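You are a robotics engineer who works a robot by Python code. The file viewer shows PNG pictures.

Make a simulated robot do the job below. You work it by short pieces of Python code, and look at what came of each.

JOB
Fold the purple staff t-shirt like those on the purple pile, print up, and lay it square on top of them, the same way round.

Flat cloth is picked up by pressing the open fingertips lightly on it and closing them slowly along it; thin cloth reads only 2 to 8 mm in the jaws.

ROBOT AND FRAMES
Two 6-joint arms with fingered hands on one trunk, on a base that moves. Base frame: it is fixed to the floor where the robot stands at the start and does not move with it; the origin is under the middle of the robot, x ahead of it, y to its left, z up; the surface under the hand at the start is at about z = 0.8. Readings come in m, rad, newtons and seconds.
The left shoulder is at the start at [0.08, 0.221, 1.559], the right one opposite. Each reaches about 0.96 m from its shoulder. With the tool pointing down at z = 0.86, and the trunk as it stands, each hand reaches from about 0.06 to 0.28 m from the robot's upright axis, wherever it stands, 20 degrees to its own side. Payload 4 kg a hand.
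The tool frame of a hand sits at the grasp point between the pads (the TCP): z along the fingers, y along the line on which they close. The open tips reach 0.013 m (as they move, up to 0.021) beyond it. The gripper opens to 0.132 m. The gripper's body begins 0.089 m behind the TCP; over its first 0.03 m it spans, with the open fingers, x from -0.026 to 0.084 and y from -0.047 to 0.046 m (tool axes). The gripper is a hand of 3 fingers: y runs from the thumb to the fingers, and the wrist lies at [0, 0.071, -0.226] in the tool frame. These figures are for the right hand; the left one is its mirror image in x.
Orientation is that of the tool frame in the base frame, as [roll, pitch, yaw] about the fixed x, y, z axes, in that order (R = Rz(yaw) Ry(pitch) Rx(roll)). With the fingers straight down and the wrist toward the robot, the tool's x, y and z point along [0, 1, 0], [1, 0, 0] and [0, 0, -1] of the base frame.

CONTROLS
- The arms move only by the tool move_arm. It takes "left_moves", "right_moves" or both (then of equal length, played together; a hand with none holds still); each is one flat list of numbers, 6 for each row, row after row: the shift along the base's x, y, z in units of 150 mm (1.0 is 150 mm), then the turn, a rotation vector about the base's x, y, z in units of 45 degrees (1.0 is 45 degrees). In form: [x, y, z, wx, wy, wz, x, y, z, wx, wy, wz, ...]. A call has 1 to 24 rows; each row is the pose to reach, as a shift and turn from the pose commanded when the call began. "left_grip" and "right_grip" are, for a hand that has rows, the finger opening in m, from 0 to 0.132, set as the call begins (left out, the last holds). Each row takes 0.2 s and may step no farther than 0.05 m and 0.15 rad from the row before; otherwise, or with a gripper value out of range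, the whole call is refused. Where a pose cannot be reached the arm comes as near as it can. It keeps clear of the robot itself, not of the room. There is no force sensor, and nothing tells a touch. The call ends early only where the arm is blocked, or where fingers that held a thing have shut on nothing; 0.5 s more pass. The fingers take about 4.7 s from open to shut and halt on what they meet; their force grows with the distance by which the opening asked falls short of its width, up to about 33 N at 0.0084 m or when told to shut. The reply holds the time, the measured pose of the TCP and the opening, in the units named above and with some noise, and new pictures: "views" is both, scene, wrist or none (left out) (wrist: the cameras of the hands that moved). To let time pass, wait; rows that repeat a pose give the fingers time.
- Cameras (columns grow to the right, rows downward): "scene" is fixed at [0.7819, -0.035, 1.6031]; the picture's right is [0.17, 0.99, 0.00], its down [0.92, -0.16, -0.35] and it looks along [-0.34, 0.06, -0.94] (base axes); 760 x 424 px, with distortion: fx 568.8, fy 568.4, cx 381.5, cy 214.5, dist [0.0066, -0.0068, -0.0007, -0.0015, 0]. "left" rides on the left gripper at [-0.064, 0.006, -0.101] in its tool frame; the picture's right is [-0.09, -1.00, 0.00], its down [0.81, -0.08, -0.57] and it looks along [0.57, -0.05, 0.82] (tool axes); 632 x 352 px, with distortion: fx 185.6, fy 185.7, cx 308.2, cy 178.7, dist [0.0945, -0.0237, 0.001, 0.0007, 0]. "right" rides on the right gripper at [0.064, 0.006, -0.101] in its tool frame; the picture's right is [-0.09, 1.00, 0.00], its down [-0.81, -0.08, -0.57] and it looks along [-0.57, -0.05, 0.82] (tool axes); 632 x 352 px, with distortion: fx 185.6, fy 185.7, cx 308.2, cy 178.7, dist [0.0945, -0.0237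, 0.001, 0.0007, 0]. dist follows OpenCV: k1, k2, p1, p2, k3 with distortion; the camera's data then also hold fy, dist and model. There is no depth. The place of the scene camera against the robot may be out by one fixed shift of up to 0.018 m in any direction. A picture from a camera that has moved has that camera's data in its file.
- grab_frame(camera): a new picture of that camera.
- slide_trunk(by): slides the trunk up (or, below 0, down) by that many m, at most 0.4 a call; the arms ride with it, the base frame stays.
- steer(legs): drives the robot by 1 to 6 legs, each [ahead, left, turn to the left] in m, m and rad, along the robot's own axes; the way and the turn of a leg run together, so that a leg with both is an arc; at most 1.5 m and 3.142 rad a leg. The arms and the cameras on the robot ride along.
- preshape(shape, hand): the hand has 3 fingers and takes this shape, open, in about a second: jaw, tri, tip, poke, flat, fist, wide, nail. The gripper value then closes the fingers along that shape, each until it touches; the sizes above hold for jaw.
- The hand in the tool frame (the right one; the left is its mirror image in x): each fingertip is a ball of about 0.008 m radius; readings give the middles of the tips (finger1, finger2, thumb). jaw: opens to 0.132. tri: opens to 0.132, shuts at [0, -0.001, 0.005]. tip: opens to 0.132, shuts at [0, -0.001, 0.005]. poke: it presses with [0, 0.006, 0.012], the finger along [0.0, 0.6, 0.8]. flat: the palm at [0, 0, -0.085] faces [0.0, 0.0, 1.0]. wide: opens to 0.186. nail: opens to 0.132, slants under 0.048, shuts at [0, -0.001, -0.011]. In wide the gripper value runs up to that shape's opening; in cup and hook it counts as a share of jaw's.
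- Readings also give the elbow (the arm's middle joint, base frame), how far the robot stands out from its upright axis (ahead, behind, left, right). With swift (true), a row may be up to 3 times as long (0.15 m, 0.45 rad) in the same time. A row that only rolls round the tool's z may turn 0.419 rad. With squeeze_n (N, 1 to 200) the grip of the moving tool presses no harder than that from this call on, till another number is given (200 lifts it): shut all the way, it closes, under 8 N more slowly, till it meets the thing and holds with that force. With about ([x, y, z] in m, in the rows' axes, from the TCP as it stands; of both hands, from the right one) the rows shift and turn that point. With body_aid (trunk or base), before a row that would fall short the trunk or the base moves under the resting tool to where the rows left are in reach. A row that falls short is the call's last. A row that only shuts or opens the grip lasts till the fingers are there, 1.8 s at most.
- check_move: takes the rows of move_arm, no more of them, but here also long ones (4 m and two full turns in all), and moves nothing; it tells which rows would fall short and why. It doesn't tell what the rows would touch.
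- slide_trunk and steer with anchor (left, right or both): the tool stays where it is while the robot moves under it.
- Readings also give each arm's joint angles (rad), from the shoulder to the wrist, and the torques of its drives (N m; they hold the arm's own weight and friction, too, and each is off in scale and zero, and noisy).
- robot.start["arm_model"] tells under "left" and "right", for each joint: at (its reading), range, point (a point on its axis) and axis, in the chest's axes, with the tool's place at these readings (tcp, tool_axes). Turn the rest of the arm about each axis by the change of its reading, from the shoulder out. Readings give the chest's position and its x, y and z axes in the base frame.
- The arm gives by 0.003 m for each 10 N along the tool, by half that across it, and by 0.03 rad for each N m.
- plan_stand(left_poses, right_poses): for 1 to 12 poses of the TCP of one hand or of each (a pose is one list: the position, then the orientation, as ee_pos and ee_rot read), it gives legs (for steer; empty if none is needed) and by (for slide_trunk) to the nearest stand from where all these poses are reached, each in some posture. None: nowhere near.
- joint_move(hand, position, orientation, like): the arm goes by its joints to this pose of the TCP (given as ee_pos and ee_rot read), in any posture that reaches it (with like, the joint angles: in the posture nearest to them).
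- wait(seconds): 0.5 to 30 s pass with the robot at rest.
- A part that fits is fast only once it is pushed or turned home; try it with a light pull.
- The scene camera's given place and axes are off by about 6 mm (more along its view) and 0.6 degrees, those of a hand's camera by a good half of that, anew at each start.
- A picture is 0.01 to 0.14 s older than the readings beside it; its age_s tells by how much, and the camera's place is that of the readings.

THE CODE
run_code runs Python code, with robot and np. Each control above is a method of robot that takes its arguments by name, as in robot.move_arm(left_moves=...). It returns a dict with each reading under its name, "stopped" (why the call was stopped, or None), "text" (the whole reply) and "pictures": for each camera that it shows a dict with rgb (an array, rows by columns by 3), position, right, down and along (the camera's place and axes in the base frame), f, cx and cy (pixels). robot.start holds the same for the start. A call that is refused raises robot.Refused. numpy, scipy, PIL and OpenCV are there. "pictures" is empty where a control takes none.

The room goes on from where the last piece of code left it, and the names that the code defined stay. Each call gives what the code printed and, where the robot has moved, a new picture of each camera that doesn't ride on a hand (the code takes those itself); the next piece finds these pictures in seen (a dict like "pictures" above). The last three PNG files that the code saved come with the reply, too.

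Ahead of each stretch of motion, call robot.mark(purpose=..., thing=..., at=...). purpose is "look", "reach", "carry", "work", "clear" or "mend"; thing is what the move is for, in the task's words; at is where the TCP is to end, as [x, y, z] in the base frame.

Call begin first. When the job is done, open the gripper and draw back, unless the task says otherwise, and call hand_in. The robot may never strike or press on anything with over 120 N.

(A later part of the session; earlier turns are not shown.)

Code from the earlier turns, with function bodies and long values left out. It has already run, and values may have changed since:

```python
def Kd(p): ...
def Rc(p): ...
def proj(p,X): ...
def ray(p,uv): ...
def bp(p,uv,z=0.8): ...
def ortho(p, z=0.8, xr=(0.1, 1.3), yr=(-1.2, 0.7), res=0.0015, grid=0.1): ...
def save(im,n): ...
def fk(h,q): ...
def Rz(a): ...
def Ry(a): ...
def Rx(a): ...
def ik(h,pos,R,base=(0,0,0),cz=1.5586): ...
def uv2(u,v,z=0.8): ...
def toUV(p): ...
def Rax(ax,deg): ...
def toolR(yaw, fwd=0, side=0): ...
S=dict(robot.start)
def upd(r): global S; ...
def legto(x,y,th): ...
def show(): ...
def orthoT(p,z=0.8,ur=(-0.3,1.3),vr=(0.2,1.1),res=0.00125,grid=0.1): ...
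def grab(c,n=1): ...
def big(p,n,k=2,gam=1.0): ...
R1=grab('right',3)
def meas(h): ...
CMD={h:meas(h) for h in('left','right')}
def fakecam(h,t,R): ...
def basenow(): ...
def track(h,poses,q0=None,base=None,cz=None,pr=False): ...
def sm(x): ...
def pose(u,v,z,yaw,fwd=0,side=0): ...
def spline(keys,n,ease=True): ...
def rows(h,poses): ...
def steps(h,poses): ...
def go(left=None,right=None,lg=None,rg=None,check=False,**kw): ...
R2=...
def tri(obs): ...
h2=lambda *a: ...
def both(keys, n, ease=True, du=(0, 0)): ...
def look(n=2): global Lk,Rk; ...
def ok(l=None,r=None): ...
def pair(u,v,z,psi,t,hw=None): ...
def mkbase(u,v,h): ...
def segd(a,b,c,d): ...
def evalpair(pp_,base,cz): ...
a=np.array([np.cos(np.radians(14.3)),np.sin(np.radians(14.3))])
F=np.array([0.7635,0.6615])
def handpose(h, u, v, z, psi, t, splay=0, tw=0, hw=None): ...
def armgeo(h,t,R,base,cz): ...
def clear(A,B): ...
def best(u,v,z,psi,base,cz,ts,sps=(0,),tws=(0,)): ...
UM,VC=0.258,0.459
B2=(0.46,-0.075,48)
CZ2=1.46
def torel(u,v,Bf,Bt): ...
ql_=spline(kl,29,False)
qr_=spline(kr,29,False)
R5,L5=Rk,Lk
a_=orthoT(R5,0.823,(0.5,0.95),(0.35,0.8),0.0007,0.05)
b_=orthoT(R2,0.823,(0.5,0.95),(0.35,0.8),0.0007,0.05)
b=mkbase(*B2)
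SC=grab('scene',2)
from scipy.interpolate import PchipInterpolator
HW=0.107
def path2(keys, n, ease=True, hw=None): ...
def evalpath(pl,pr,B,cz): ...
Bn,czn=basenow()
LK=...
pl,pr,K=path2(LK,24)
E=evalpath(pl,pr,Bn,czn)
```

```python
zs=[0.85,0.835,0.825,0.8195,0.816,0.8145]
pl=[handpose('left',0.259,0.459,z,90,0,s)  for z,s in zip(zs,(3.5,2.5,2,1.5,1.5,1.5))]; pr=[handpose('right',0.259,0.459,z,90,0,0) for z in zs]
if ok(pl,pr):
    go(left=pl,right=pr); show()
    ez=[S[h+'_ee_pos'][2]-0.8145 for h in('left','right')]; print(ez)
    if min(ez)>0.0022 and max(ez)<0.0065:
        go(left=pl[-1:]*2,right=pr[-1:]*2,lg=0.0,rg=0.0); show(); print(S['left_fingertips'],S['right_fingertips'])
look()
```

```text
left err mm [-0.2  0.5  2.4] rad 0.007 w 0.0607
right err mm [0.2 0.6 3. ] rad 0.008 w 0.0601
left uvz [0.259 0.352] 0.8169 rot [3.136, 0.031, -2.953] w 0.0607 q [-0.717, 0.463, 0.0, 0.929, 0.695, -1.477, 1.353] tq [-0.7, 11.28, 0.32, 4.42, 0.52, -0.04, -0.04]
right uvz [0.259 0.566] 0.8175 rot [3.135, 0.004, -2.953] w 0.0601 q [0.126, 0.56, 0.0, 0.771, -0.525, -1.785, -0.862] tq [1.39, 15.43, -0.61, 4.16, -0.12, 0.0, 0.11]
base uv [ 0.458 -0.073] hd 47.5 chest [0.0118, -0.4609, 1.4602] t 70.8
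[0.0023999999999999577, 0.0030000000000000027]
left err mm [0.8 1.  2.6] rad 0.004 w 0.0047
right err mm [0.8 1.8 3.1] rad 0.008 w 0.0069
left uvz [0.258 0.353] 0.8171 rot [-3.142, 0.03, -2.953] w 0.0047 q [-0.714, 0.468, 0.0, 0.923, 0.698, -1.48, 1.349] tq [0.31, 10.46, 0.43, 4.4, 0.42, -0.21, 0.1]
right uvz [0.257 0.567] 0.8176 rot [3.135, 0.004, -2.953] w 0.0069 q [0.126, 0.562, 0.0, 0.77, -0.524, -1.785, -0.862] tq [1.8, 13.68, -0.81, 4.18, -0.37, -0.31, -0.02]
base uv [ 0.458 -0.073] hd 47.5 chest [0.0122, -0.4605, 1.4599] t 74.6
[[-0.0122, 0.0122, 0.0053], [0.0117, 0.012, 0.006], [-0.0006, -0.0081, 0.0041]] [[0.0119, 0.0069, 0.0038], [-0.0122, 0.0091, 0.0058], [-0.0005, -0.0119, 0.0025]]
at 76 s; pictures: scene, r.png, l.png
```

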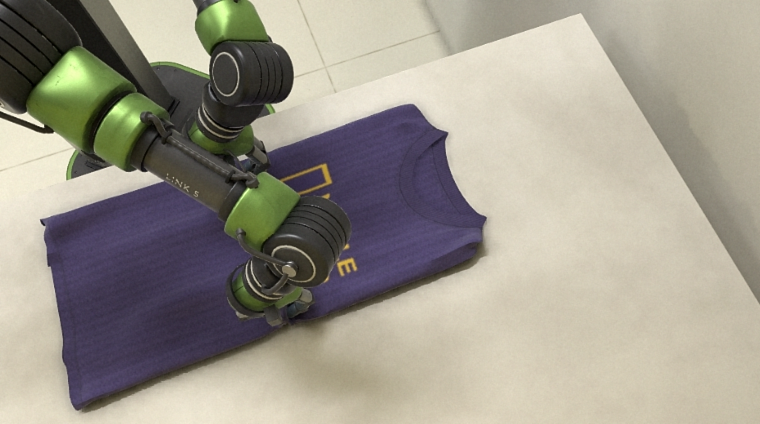

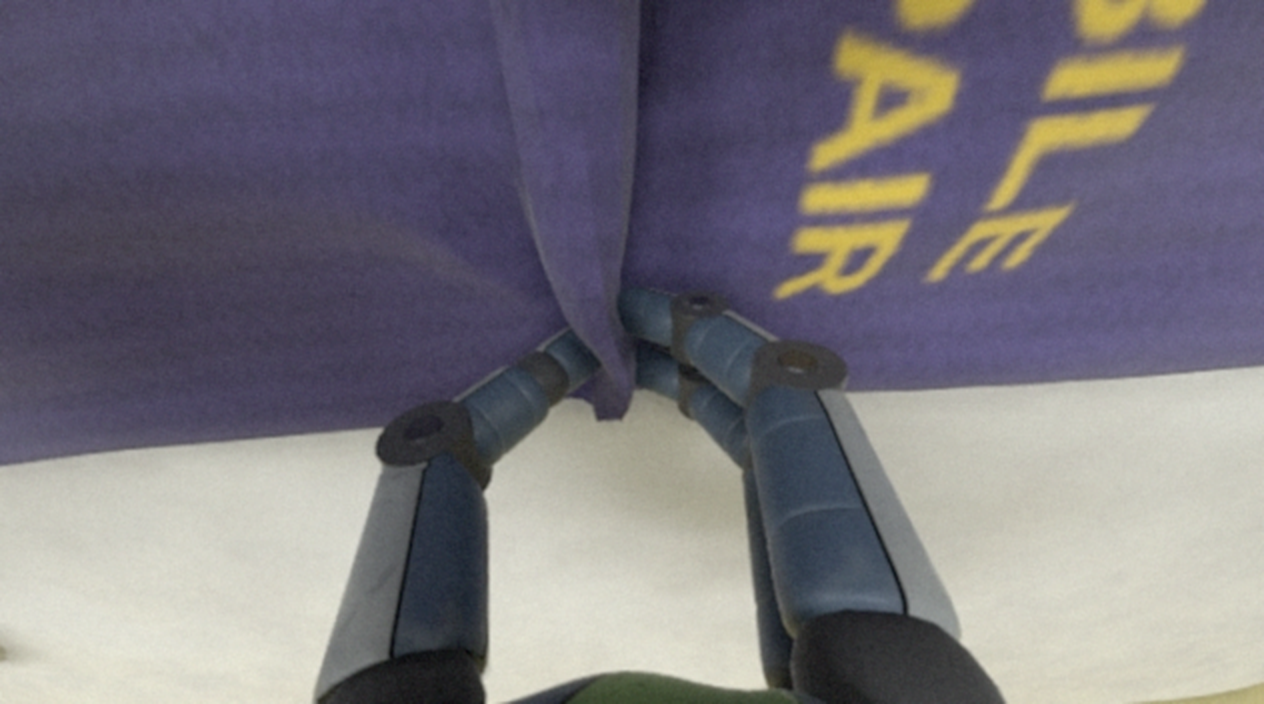

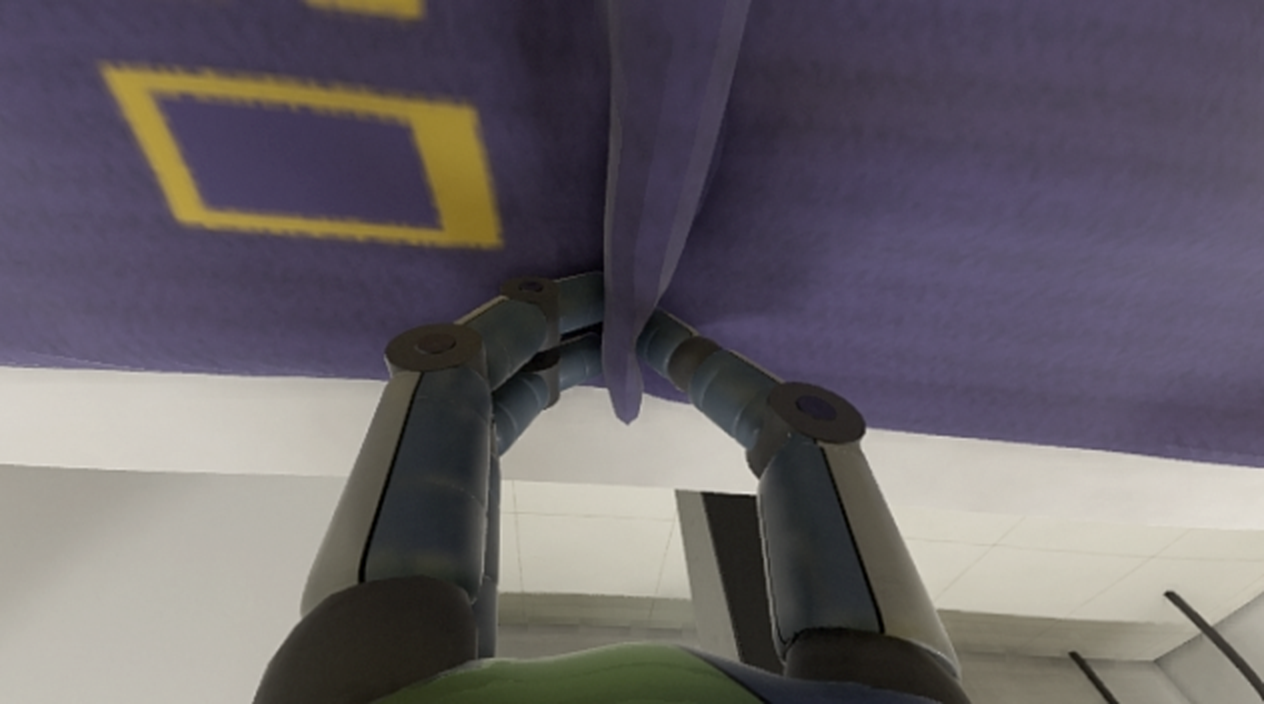

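```python
LK[0]=(0.259,0.459,0.8145,90,0,1.5,0,0)
PL,PR,K=path2(LK,28); print(steps('left',PL),steps('right',PR))
if ok(PL[:10],PR[:10]):
    robot.mark(purpose='work',thing='purple staff t-shirt, fold in half by lifting it at the mid-line',at=PR[-1][0].tolist())
    go(left=PL[:10],right=PR[:10]); show(); look()
```

```text
(np.float64(0.0197391633516888), 0.07664254518320515) (np.float64(0.0197391633516888), 0.07334647112339478)
left err mm [-0.6  1.2 -0.6] rad 0.004 w 0.0055
right err mm [ 0.  -0.1 -0.4] rad 0.003 w 0.0072
left uvz [0.198 0.352] 0.9552 rot [2.687, 0.099, -2.998] w 0.0055 q [-0.798, 0.37, 0.0, 1.501, 0.255, -1.782, 1.552] tq [0.07, 12.25, 0.36, 6.66, 0.11, -0.1, 0.09]
right uvz [0.2   0.566] 0.9554 rot [2.567, 0.029, -2.974] w 0.0072 q [0.227, 0.351, 0.0, 1.517, -0.126, -1.913, -0.99] tq [1.12, 15.8, -0.71, 7.12, -0.05, -0.05, 0.03]
base uv [ 0.458 -0.073] hd 47.5 chest [0.0136, -0.4604, 1.4599] t 81.9
at 82 s; pictures: scene, r.png, l.png
```

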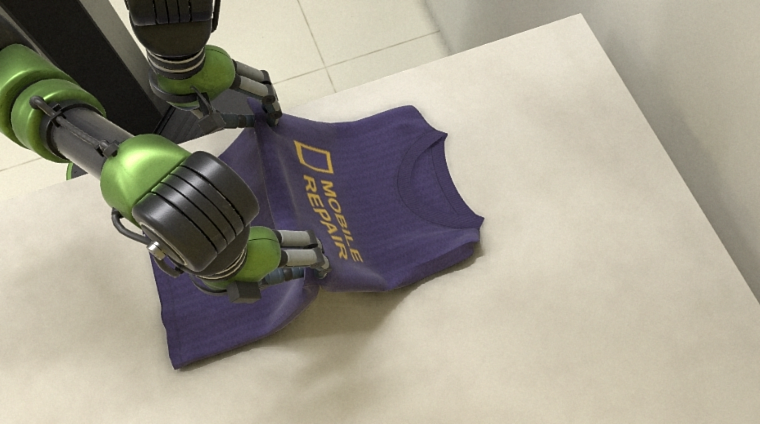

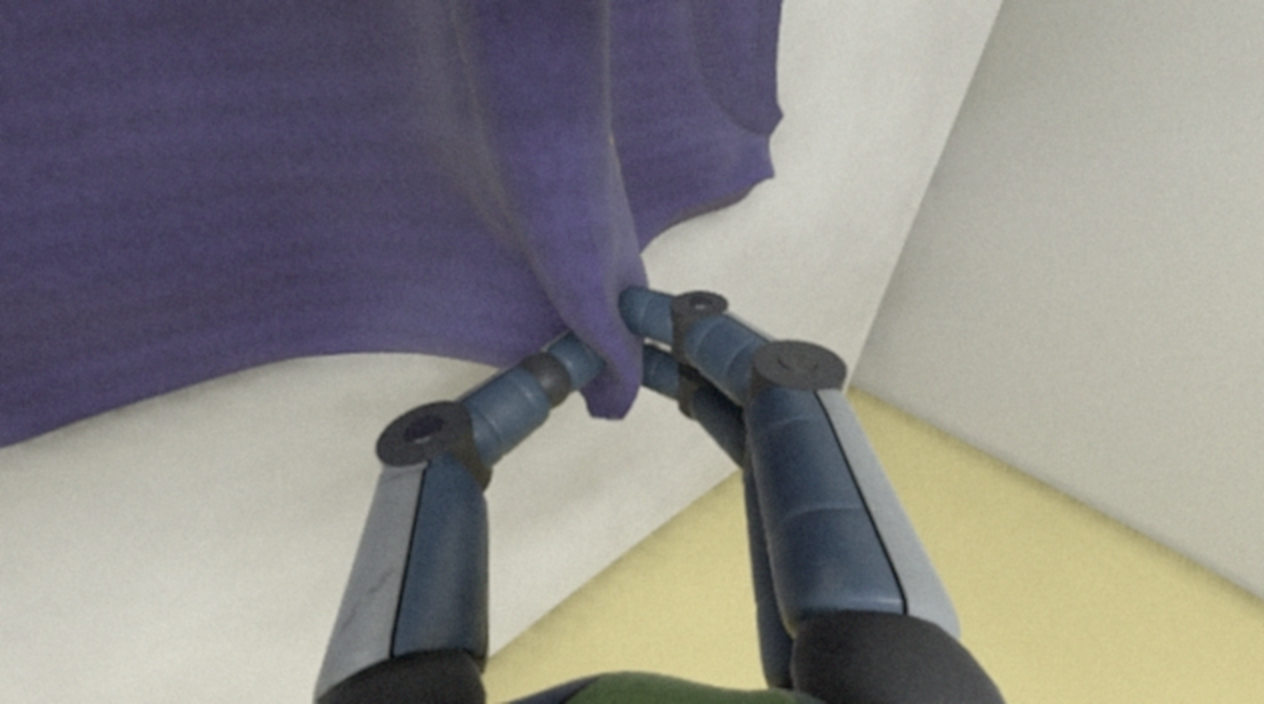

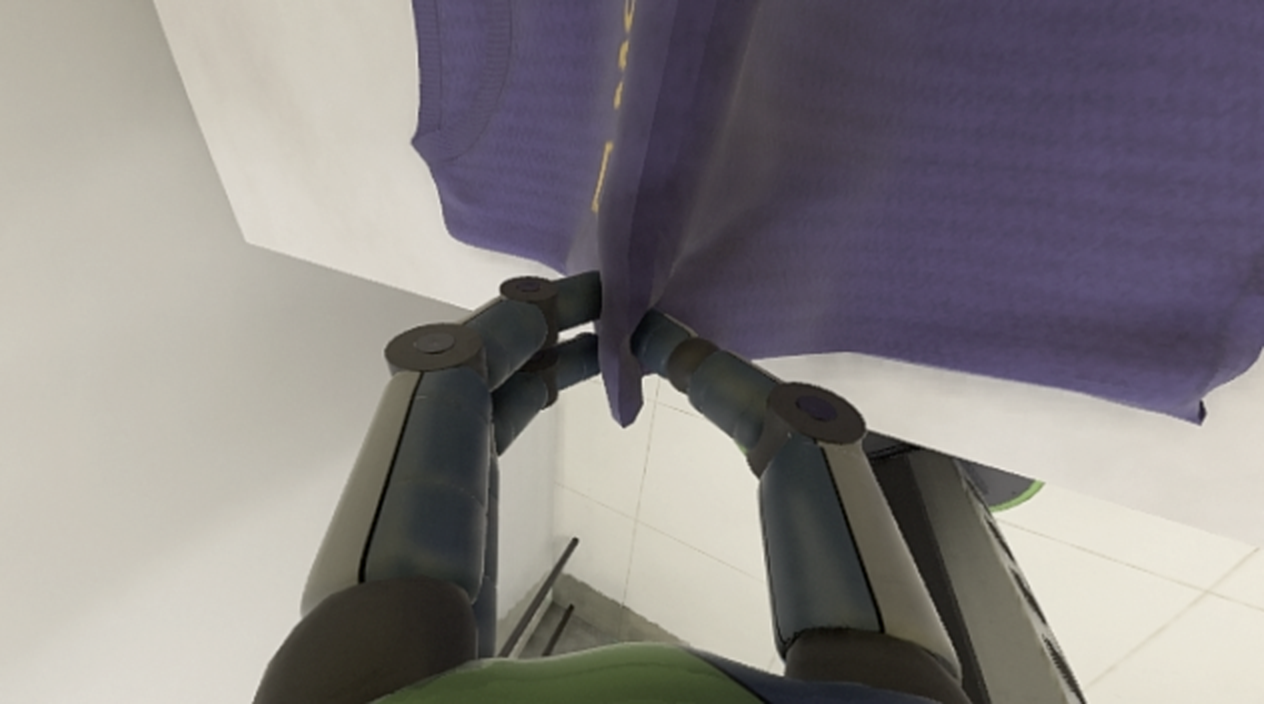

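```python
if ok(PL[10:],PR[10:]):
    go(left=PL[10:],right=PR[10:]); show(); look()
    SC=grab('scene',2); big(SC,'s.png',gam=0.75)
```

```text
left err mm [-1.   1.6 -0.7] rad 0.002 w 0.006
right err mm [ 0.4  0.2 -0.5] rad 0.005 w 0.0072
left uvz [-0.038  0.369] 1.1893 rot [1.884, 0.027, 2.9] w 0.006 q [-0.595, 0.436, 0.0, 1.834, -0.436, -1.854, 0.705] tq [1.02, 12.69, 0.31, 6.27, -0.49, 0.25, 0.02]
right uvz [0.036 0.571] 1.1895 rot [1.92, 0.001, 2.976] w 0.0072 q [0.084, 0.476, 0.0, 1.794, 0.236, -1.785, -0.368] tq [0.9, 17.13, -0.76, 7.09, 0.1, 0.67, 0.09]
base uv [ 0.458 -0.073] hd 47.5 chest [0.0133, -0.4593, 1.4598] t 86.2
at 88 s; pictures: scene, r.png, l.png, s.png
```

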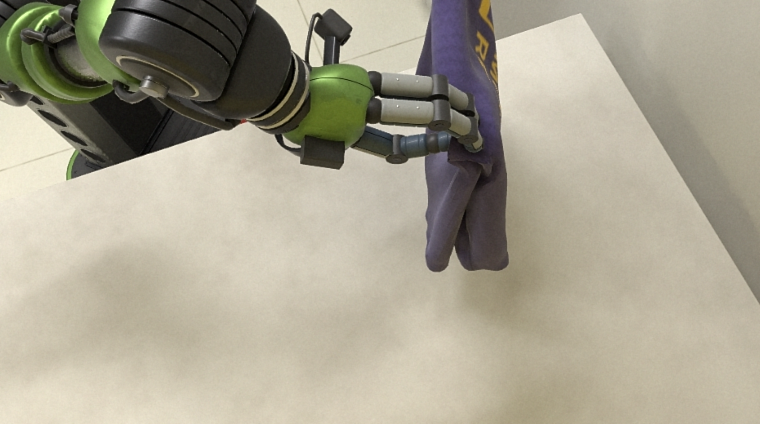

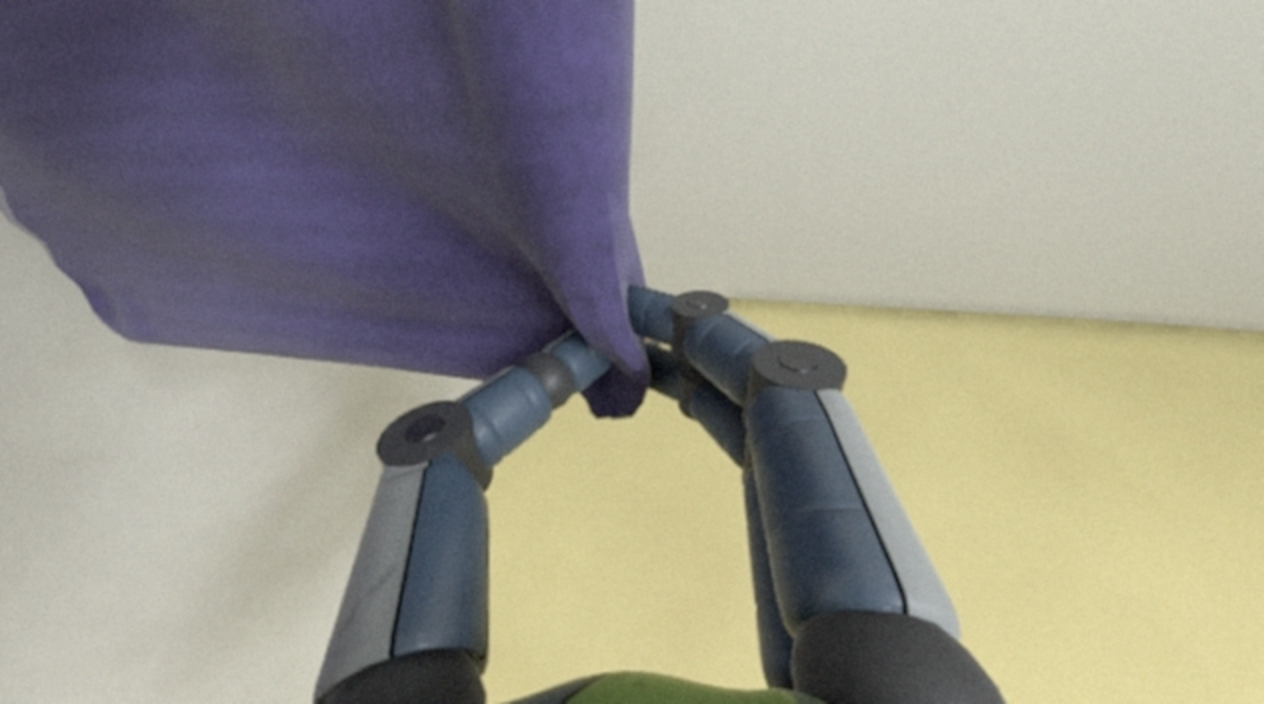

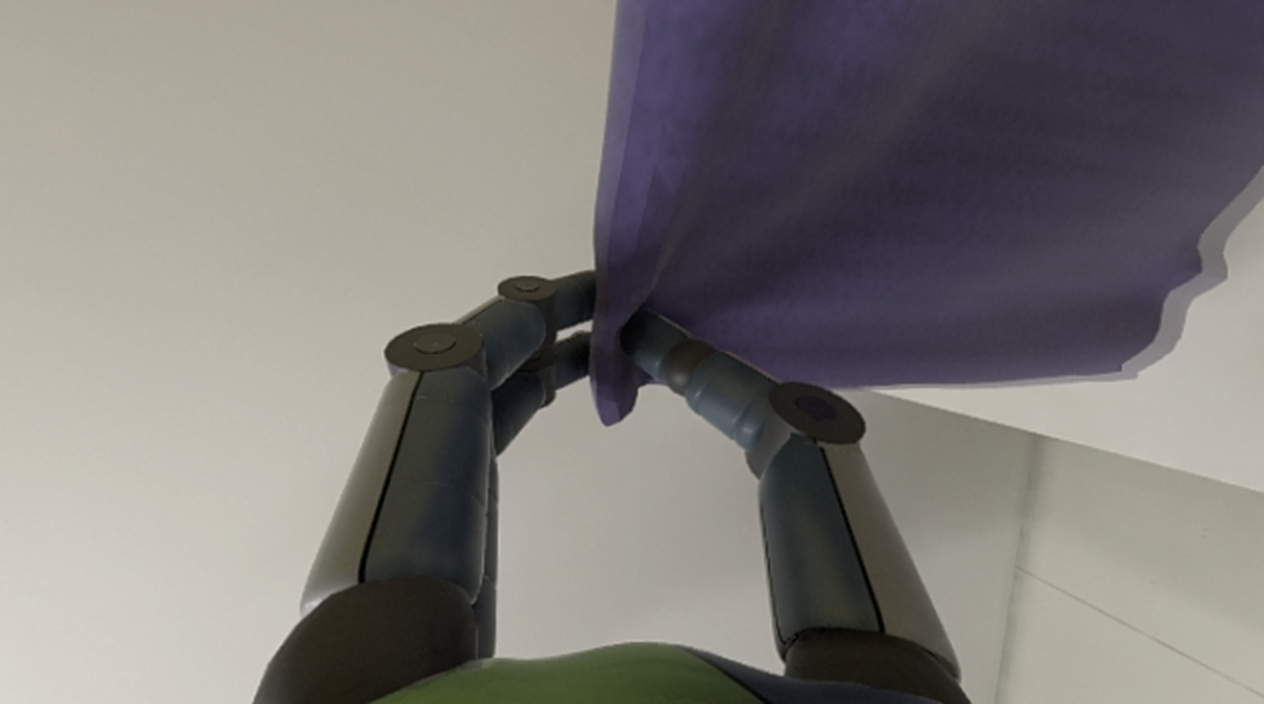

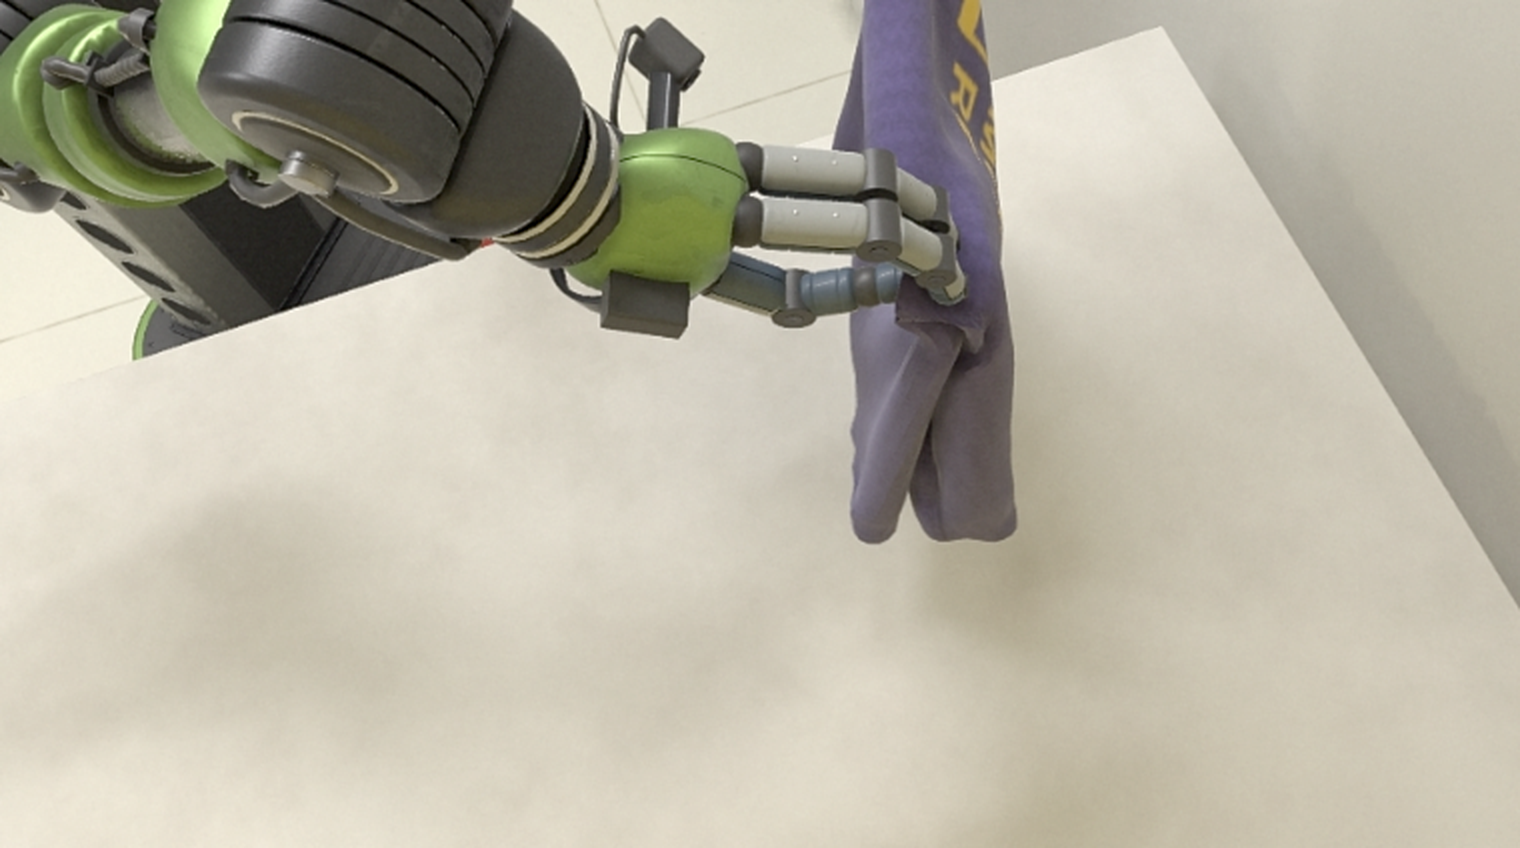

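```python
print('hem corner',tri([(SC,h2(873,543)),(Rk,h2(128,340))]))
for z in (0.85,0.87,0.89): print(z,toUV(bp(Lk,[h2(1125,372),h2(1200,270)],z)).round(3).tolist(),toUV(bp(SC,[h2(873,543),h2(1000,540)],z)).round(3).tolist())
print('hands',toUV(meas('left')[0]),toUV(meas('right')[0]))
PSI=-75.7
def at(s): return F+s*a
def emul(ps,Bfrom,czfrom):
    Bn,czn=basenow(); Rr=Rz(Bn[2]-Bfrom[2])
    return [(Rr@(t-np.array([Bfrom[0],Bfrom[1],czfrom]))+np.array([Bn[0],Bn[1],czn]),Rr@R) for t,R in ps]
def laykeys(x):
    return [(*at(0.335),1.175,PSI,x[0],x[1],x[2],x[3]),(*at(0.19),1.01,PSI,x[4],x[5],x[6],x[7]),(*at(0.03),0.852,PSI,x[8],x[9],x[10],x[11])]
X0=[78,-8,58,5,55,-5,38,8,40,0,28,5]
res=[]
for cz in (1.46,1.44,1.42,1.40):
 for vb in (-0.015,0.0):
  for h in (-30,-35,-40,-45):
   for ub in np.arange(0.6,0.76,0.025):
    l,r,_=path2(laykeys(X0),10); l0=handpose('left',*laykeys(X0)[0][:6]); r0=handpose('right',*laykeys(X0)[0][:4],X0[2],X0[3])
    E=evalpath([l0]+l,[r0]+r,mkbase(ub,vb,h),cz); res.append((round(min(E[:,:2].min(),E[:,2].min()*5),2),cz,vb,h,round(ub,3),E.min(0).round(2)))
for cz in (1.46,1.44,1.42,1.40):
  for r_ in sorted([r for r in res if r[1]==cz],key=lambda r:-r[0])[:3]: print(r_)
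```

```text
hem corner (array([0.05 , 0.606, 0.871]), [[-3.3, 1.0], [4.2, -2.6]])
0.85 [[-0.054, 0.325], [-0.037, 0.386]] [[0.042, 0.602], [-0.04, 0.63]]
0.87 [[-0.047, 0.328], [-0.031, 0.386]] [[0.045, 0.606], [-0.034, 0.634]]
0.89 [[-0.041, 0.331], [-0.025, 0.386]] [[0.049, 0.61], [-0.029, 0.637]]
hands [[-0.038  0.369]] [[0.036 0.571]]
(np.float64(0.17), 1.46, 0.0, -30, np.float64(0.675), array([0.22, 0.17, 0.05]))
(np.float64(0.17), 1.46, 0.0, -35, np.float64(0.625), array([0.17, 0.21, 0.06]))
(np.float64(0.16), 1.46, 0.0, -30, np.float64(0.7), array([0.29, 0.16, 0.04]))
(np.float64(0.22), 1.44, 0.0, -35, np.float64(0.625), array([0.24, 0.22, 0.06]))
(np.float64(0.2), 1.44, 0.0, -35, np.float64(0.65), array([0.4 , 0.2 , 0.05]))
(np.float64(0.19), 1.44, 0.0, -35, np.float64(0.675), array([0.49, 0.19, 0.04]))
(np.float64(0.26), 1.42, 0.0, -40, np.float64(0.6), array([0.35, 0.26, 0.06]))
(np.float64(0.24), 1.42, 0.0, -40, np.float64(0.625), array([0.44, 0.24, 0.05]))
(np.float64(0.21), 1.42, -0.015, -35, np.float64(0.65), array([0.31, 0.21, 0.05]))
(np.float64(0.24), 1.4, -0.015, -40, np.float64(0.6), array([0.24, 0.24, 0.05]))
(np.float64(0.22), 1.4, 0.0, -40, np.float64(0.6), array([0.39, 0.22, 0.06]))
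(np.float64(0.21), 1.4, -0.015, -40, np.float64(0.625), array([0.41, 0.21, 0.05]))
at 88 s; pictures: none, as the robot has not moved
```

```python
a=np.array([np.cos(np.radians(14.2)),np.sin(np.radians(14.2))]); F=np.array([0.761,0.6605]); PSI=-75.8
SZ=[(0.372,1.175),(0.20,1.0),(0.027,0.852)]
def laykeys(x): return [(*at(s),z,PSI,*x[4*i:4*i+4]) for i,(s,z) in enumerate(SZ)]
def laypath(x,n=10):
    ks=laykeys(x); l,r,_=path2(ks,n,False); k=ks[0]
    return [handpose('left',*k[:6])]+l,[handpose('right',*k[:4],k[6],k[7])]+r
def score(y,cz,vb):
    l,r=laypath(y[2:],8); E=evalpath(l,r,mkbase(y[0],vb,y[1]),cz)
    x=y[2:]; pen=0.004*(abs(x[9])+abs(x[11]))+0.0015*(abs(x[1])+abs(x[3])+abs(x[5])+abs(x[7]))+0.01*max(0,x[8]-42)+0.01*max(0,x[10]-42)+0.01*max(0,x[0]-82)
    return min(E[:,:2].min(),E[:,2].min()*5)-pen,E.min(0)
rng=np.random.default_rng(0); BEST={}
for cz,vb in ((1.46,-0.01),(1.425,-0.015)):
    y=np.array([0.69,-32]+X0,float); sb=score(y,cz,vb)
    sig=np.array([0.012,2]+[3,1.5]*6)
    for i in range(900):
        y2=y+sig*rng.normal(size=14)*(rng.random(14)<0.3); s2=score(y2,cz,vb)
        if s2[0]>sb[0]: y,sb=y2,s2
    BEST[cz]=y; print(cz,vb,y.round(2),sb)
```

```text
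1.46 -0.01 [  0.74 -28.02  80.64  -0.    54.05   0.06  53.35   0.02  40.1   -0.02  38.14  -0.02  17.54   0.02] (np.float64(-5.0003131831790295), array([-1., -1., -1.]))
1.425 -0.015 [  0.67 -37.14  81.17 -10.97  60.22   8.14  61.24  -0.62  43.57   4.67  35.62   0.23  18.67  10.24] (np.float64(0.2414596297647441), array([0.32 , 0.321, 0.065]))
at 88 s; pictures: none, as the robot has not moved
```

```python
B3=(0.67,-0.015,-37.0); CZ3=1.425; Bb=mkbase(*B3)
XL=[80,-9,60,7, 60,-1,43,5, 37,0,22,7]
Bcur=(0.458,-0.073,47.5)
cu,cv=torel(0.0,0.47,Bcur,B3); print('after the drive',cu,cv)
turnk=[(cu,cv,1.19-0.035,70-84.5,72,5,70,0),(*(0.5*np.array([cu,cv])+0.5*at(0.372)+[0.0,0.0]),1.168,-47,76,-2,65,4),(*at(0.372),1.175,PSI,*XL[:4])]
l1,r1,_=path2(turnk,9); l2,r2,_=path2(laykeys(XL),12)
print(evalpath(l1+l2,r1+r2,Bb,CZ3).T.round(2))
print(go(left=emul(l1+l2,Bb,CZ3),right=emul(r1+r2,Bb,CZ3),check=True)['text'][:600])
for z in (0.6,0.75,0.9): print(z,toUV(bp(R2,[h2(442,533),h2(652,486),h2(274,577),h2(535,625)],z)).round(2).tolist(), toUV(bp(L5,[h2(1135,692),h2(1262,648)],z)).round(2).tolist())
```

```text
after the drive 1.1666027810591153 0.4929357024706495
[[0.21 0.27 0.34 0.42 0.5  0.59 0.68 0.57 0.26 0.32 0.37 0.42 0.46 0.49 0.51 0.54 0.53 0.51 0.5  0.5  0.5 ]
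 [0.22 0.21 0.2  0.19 0.18 0.19 0.21 0.26 0.32 0.32 0.31 0.31 0.32 0.34 0.37 0.41 0.45 0.41 0.35 0.28 0.2 ]
 [0.09 0.09 0.09 0.09 0.09 0.08 0.08 0.08 0.06 0.07 0.07 0.07 0.07 0.07 0.07 0.07 0.06 0.06 0.06 0.06 0.06]]
every row is in reach
left fingertips at the last pose, as now bent (base frame): [[0.049, 0.322, 0.89], [0.041, 0.345, 0.89], [0.028, 0.328, 0.881]]
right fingertips at the last pose, as now bent (base frame): [[0.107, 0.141, 0.886], [0.117, 0.119, 0.884], [0.095, 0.123, 0.882]]
0.6 [[1.92, 0.6], [1.94, 1.38], [1.94, 0.23], [3.95, 1.3]] [[2.4, 0.81], [2.48, 1.2]]
0.75 [[1.54, 0.58], [1.55, 1.13], [1.55, 0.31], [2.97, 1.07]] [[1.59, 0.73], [1.65, 0.99]]
0.9 [[1.16, 0.55], [1.17, 0.87], [1.16, 0.4], [1.99, 0.84]] [[0.79, 0.65], [0.81, 0.78]]
at 91 s; pictures: scene
```

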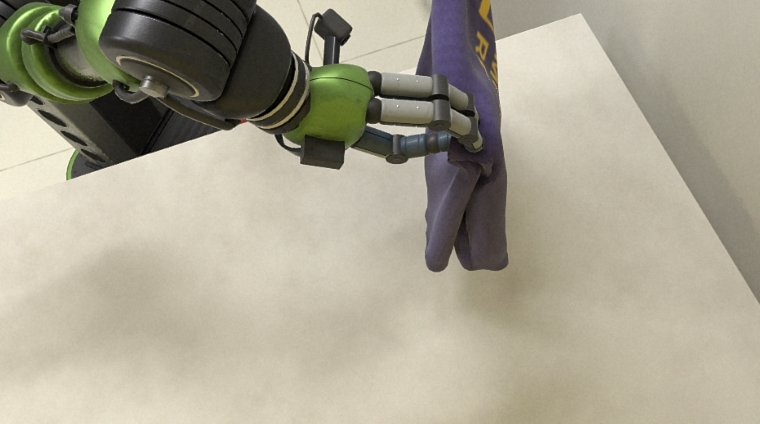

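```python
robot.mark(purpose='carry',thing='folded purple staff t-shirt, onto the purple pile',at=handpose('right',*at(0.027),0.852,PSI,22,7)[0].tolist())
r=upd(robot.steer(legs=[legto(*Bb)])); show(); print(r['text'][:200])
for h in CMD: CMD[h]=meas(h)
look(1)
```

```text
left uvz [1.069 0.513] 1.1893 rot [1.884, 0.027, 1.422] w 0.0064 q [-0.595, 0.438, 0.0, 1.833, -0.436, -1.854, 0.705] tq [0.56, 13.18, 0.41, 6.15, -0.61, 0.34, 0.04]
right uvz [1.276 0.457] 1.1895 rot [1.918, 0.001, 1.499] w 0.0069 q [0.084, 0.475, 0.0, 1.796, 0.236, -1.785, -0.37] tq [1.15, 17.9, -0.76, 6.7, 0.17, 0.63, 0.04]
base uv [ 0.668 -0.02 ] hd -37.3 chest [0.1088, -0.665, 1.4598] t 95.1
time: 95.1
left_ee_pos: [0.7039, -0.9535, 1.1893]
left_ee_rot: [1.884, 0.027, 1.422]
left_width: 0.0064
left_shape: jaw
left_fingertips: [[-0.0119, 0.0131, 0.005], [0.0114, 0.0137, 0.0054], [0.0001, -
at 96 s; pictures: scene, r.png, l.png
```

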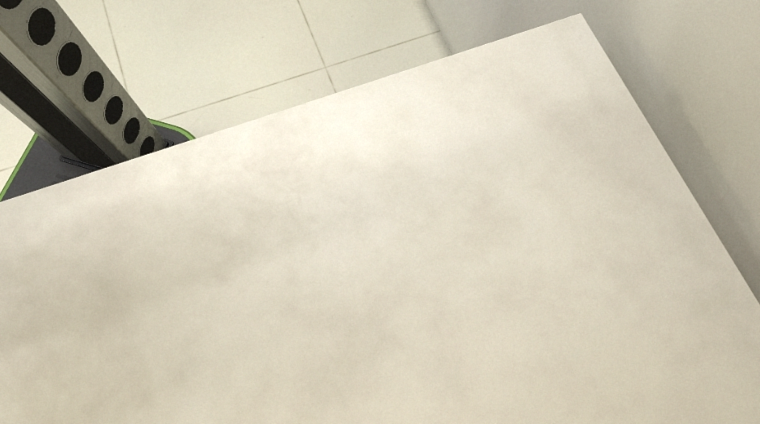

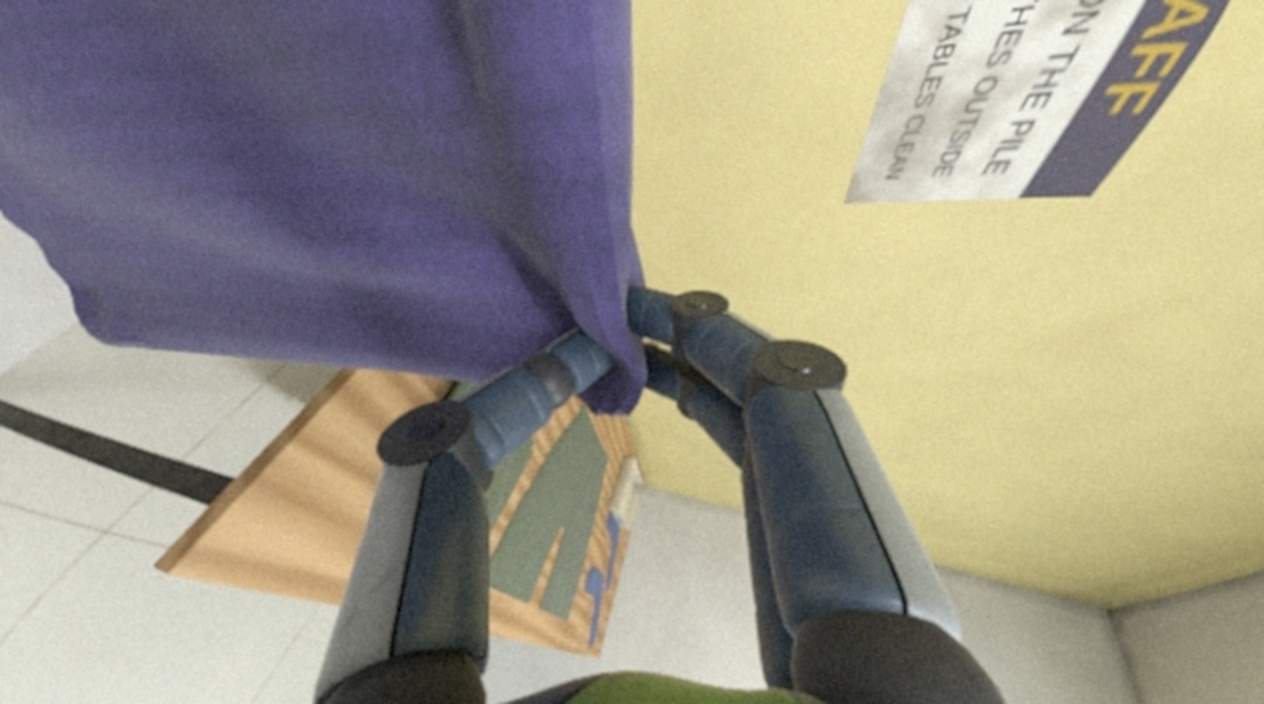

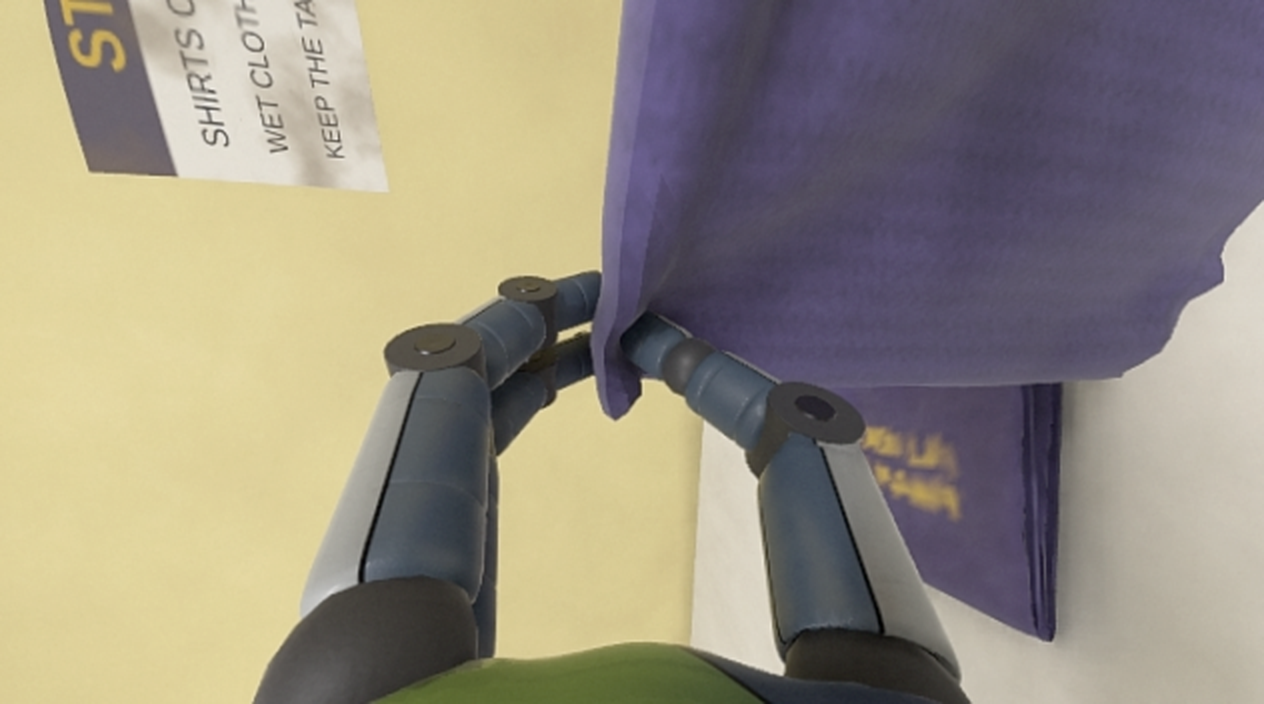

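```python
L6=Lk
tl,tr=meas('left')[0],meas('right')[0]; c=toUV((tl+tr)/2)[0]; d=toUV(tl-tr)[0]; psi0=np.degrees(np.arctan2(-d[1],-d[0])); print(c,psi0,np.linalg.norm(d))
turnk=[(*c,1.1894,psi0,72,5,70,0),(*(0.5*c+0.5*at(0.372)),1.203,-47,76,-2,65,4),(*at(0.372),1.21,PSI,*XL[:4])]
l1,r1,_=path2(turnk,16); print(steps('left',l1),steps('right',r1))
if ok(l1,r1):
    go(left=l1,right=r1)
    upd(robot.slide_trunk(by=CZ3-S['chest position'][2])); show()
    for h in CMD: CMD[h]=meas(h)
    look(1)
```

```text
[1.172 0.485] -15.043288531413413 0.21488904113518673
(np.float64(0.025618582640383126), 0.06177105549621109) (np.float64(0.017964374673835024), 0.07107038669489976)
left err mm [0.  0.5 0.2] rad 0.005 w 0.0064
right err mm [ 0.6  0.5 -0.4] rad 0.005 w 0.0069
left uvz [1.095 0.855] 1.1755 rot [1.742, -0.026, 0.588] w 0.0064 q [0.106, 1.056, 0.0, 0.668, 0.41, -1.141, -0.698] tq [1.04, 20.62, 0.55, 7.31, 0.71, 0.5, 0.04]
right uvz [1.147 0.648] 1.1754 rot [2.095, -0.058, 0.543] w 0.0069 q [-0.497, 1.042, 0.0, 0.885, -0.278, -1.693, 1.004] tq [1.33, 25.82, -0.73, 7.23, -0.53, 0.32, 0.1]
base uv [ 0.668 -0.02 ] hd -37.3 chest [0.1113, -0.6627, 1.4245] t 102.7
at 103 s; pictures: scene, r.png, l.png
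```

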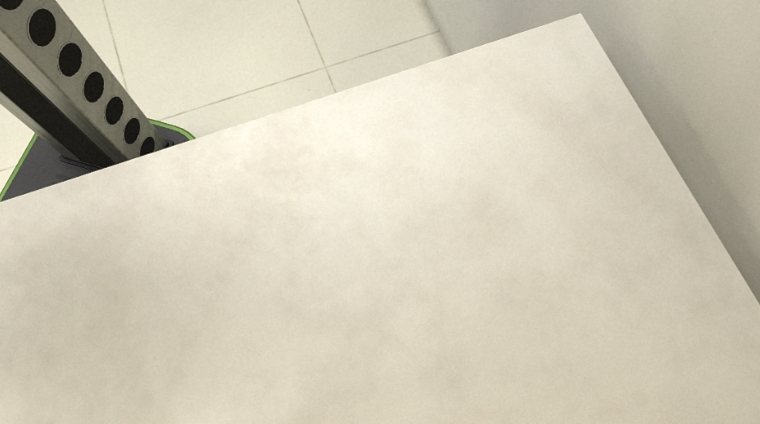

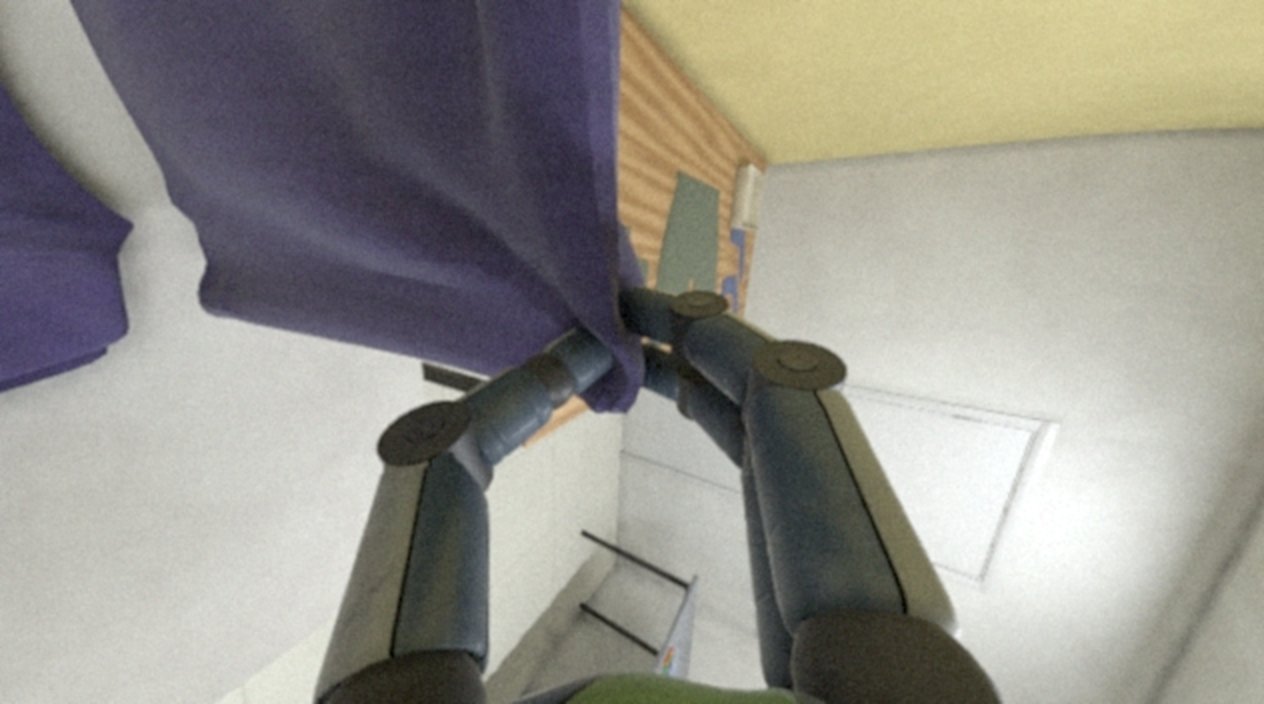

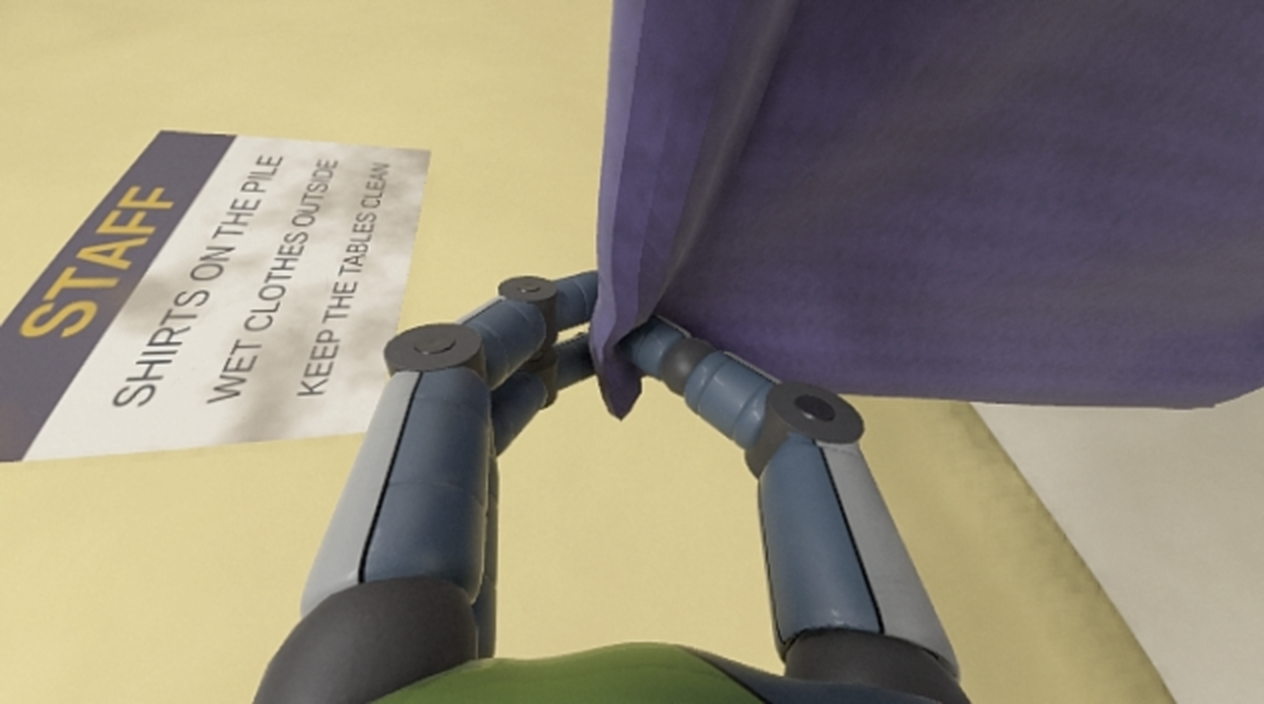

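```python
R7=Rk
print('near collar corner',tri([(R7,h2(127,335)),(R2,h2(487,451)),(R1,h2(667,656))]))
print('near collar tip',tri([(R7,h2(132,226)),(R2,h2(534,444))]))
for z in (0.815,0.825): print(z,toUV(bp(R7,[h2(127,335),h2(132,226)],z)).round(3).tolist(),toUV(bp(R2,[h2(487,451),h2(534,444)],z)).round(3).tolist(),toUV(bp(L6,[h2(1035,634),h2(1053,640)],z)).round(3).tolist())
print('hem corners',toUV(bp(R7,[h2(203,303)],0.853)).round(3),toUV(bp(Lk,[h2(1215,407)],0.853)).round(3))
def sn(q): q=np.atleast_2d(q)-F; return np.c_[q@a,q@np.array([-a[1],a[0]])]
print(sn(toUV(bp(R7,[h2(203,303)],0.853))),sn(toUV(bp(Lk,[h2(1215,407)],0.853))))
W=((0.68,1.25),(0.45,0.95),0.0011,0.05)
save(np.hstack([orthoT(R2,0.824,*W),orthoT(R7,0.824,*W),orthoT(L6,0.824,*W)]),'o.png')
```

```text
near collar corner (array([1.104, 0.607, 0.827]), [[-0.6, -1.3], [0.1, 0.1], [-0.7, 0.1]])
near collar tip (array([1.121, 0.675, 0.817]), [[-0.9, -1.1], [-0.5, 0.2]])
0.815 [[1.106, 0.603], [1.122, 0.674]] [[1.124, 0.61], [1.123, 0.677]] [[0.789, 0.532], [0.794, 0.522]]
0.825 [[1.104, 0.605], [1.12, 0.674]] [[1.107, 0.607], [1.106, 0.672]] [[0.797, 0.529], [0.802, 0.519]]
hem corners [[1.135 0.626]] [[1.075 0.911]]
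[[ 0.354 -0.125]] [[0.366 0.165]]
at 103 s; pictures: o.png
```

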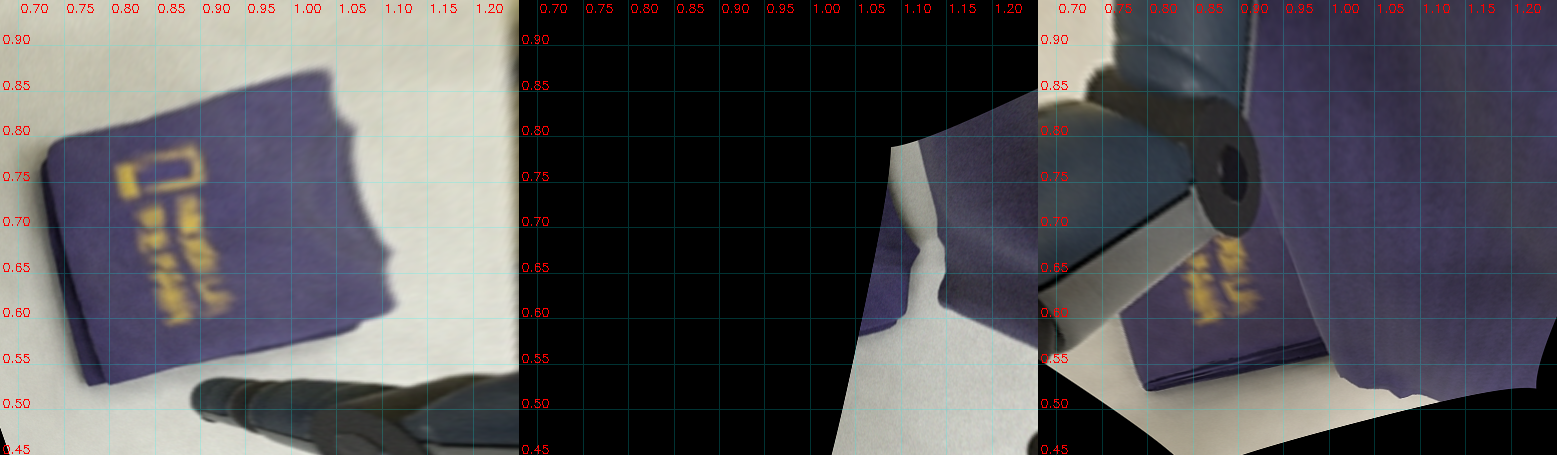

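```python
ks=[(*at(0.372),1.1755,PSI,*XL[:4]),(*at(0.20),1.0,PSI,*XL[4:8]),(*at(0.085),0.893,PSI,44,0,29,6),(*at(0.047),0.863,PSI,38,0,24,6)]
l2,r2,K=path2(ks,24); print(steps('left',l2),steps('right',r2))
if ok(l2,r2):
    go(left=l2,right=r2); show(); look(2)
    W=((0.68,1.25),(0.45,0.95),0.0008,0.05)
    save(np.hstack([orthoT(Lk,0.842,*W),orthoT(Rk,0.842,*W)]),'o.png')
```

```text
(np.float64(0.022056426056554262), 0.036698176766261706) (np.float64(0.022056426056554262), 0.032556670676369574)
left err mm [ 0.2 -0.5  0.3] rad 0.003 w 0.0065
right err mm [ 1.3 -0.1  1.2] rad 0.005 w 0.0072
left uvz [0.781 0.776] 0.8633 rot [2.48, 0.001, 0.439] w 0.0065 q [0.386, 0.649, 0.0, 0.852, -0.033, -1.517, -1.051] tq [0.7, 15.68, 0.46, 5.94, -0.11, -0.09, 0.08]
right uvz [0.833 0.57 ] 0.8642 rot [2.717, -0.099, 0.481] w 0.0072 q [-0.782, 0.833, 0.0, 0.553, 0.293, -1.34, 1.333] tq [-0.89, 19.15, -0.77, 5.28, 0.94, -0.33, 0.05]
base uv [ 0.668 -0.02 ] hd -37.3 chest [0.1103, -0.6617, 1.4245] t 109.7
at 110 s; pictures: scene, r.png, l.png, o.png
```

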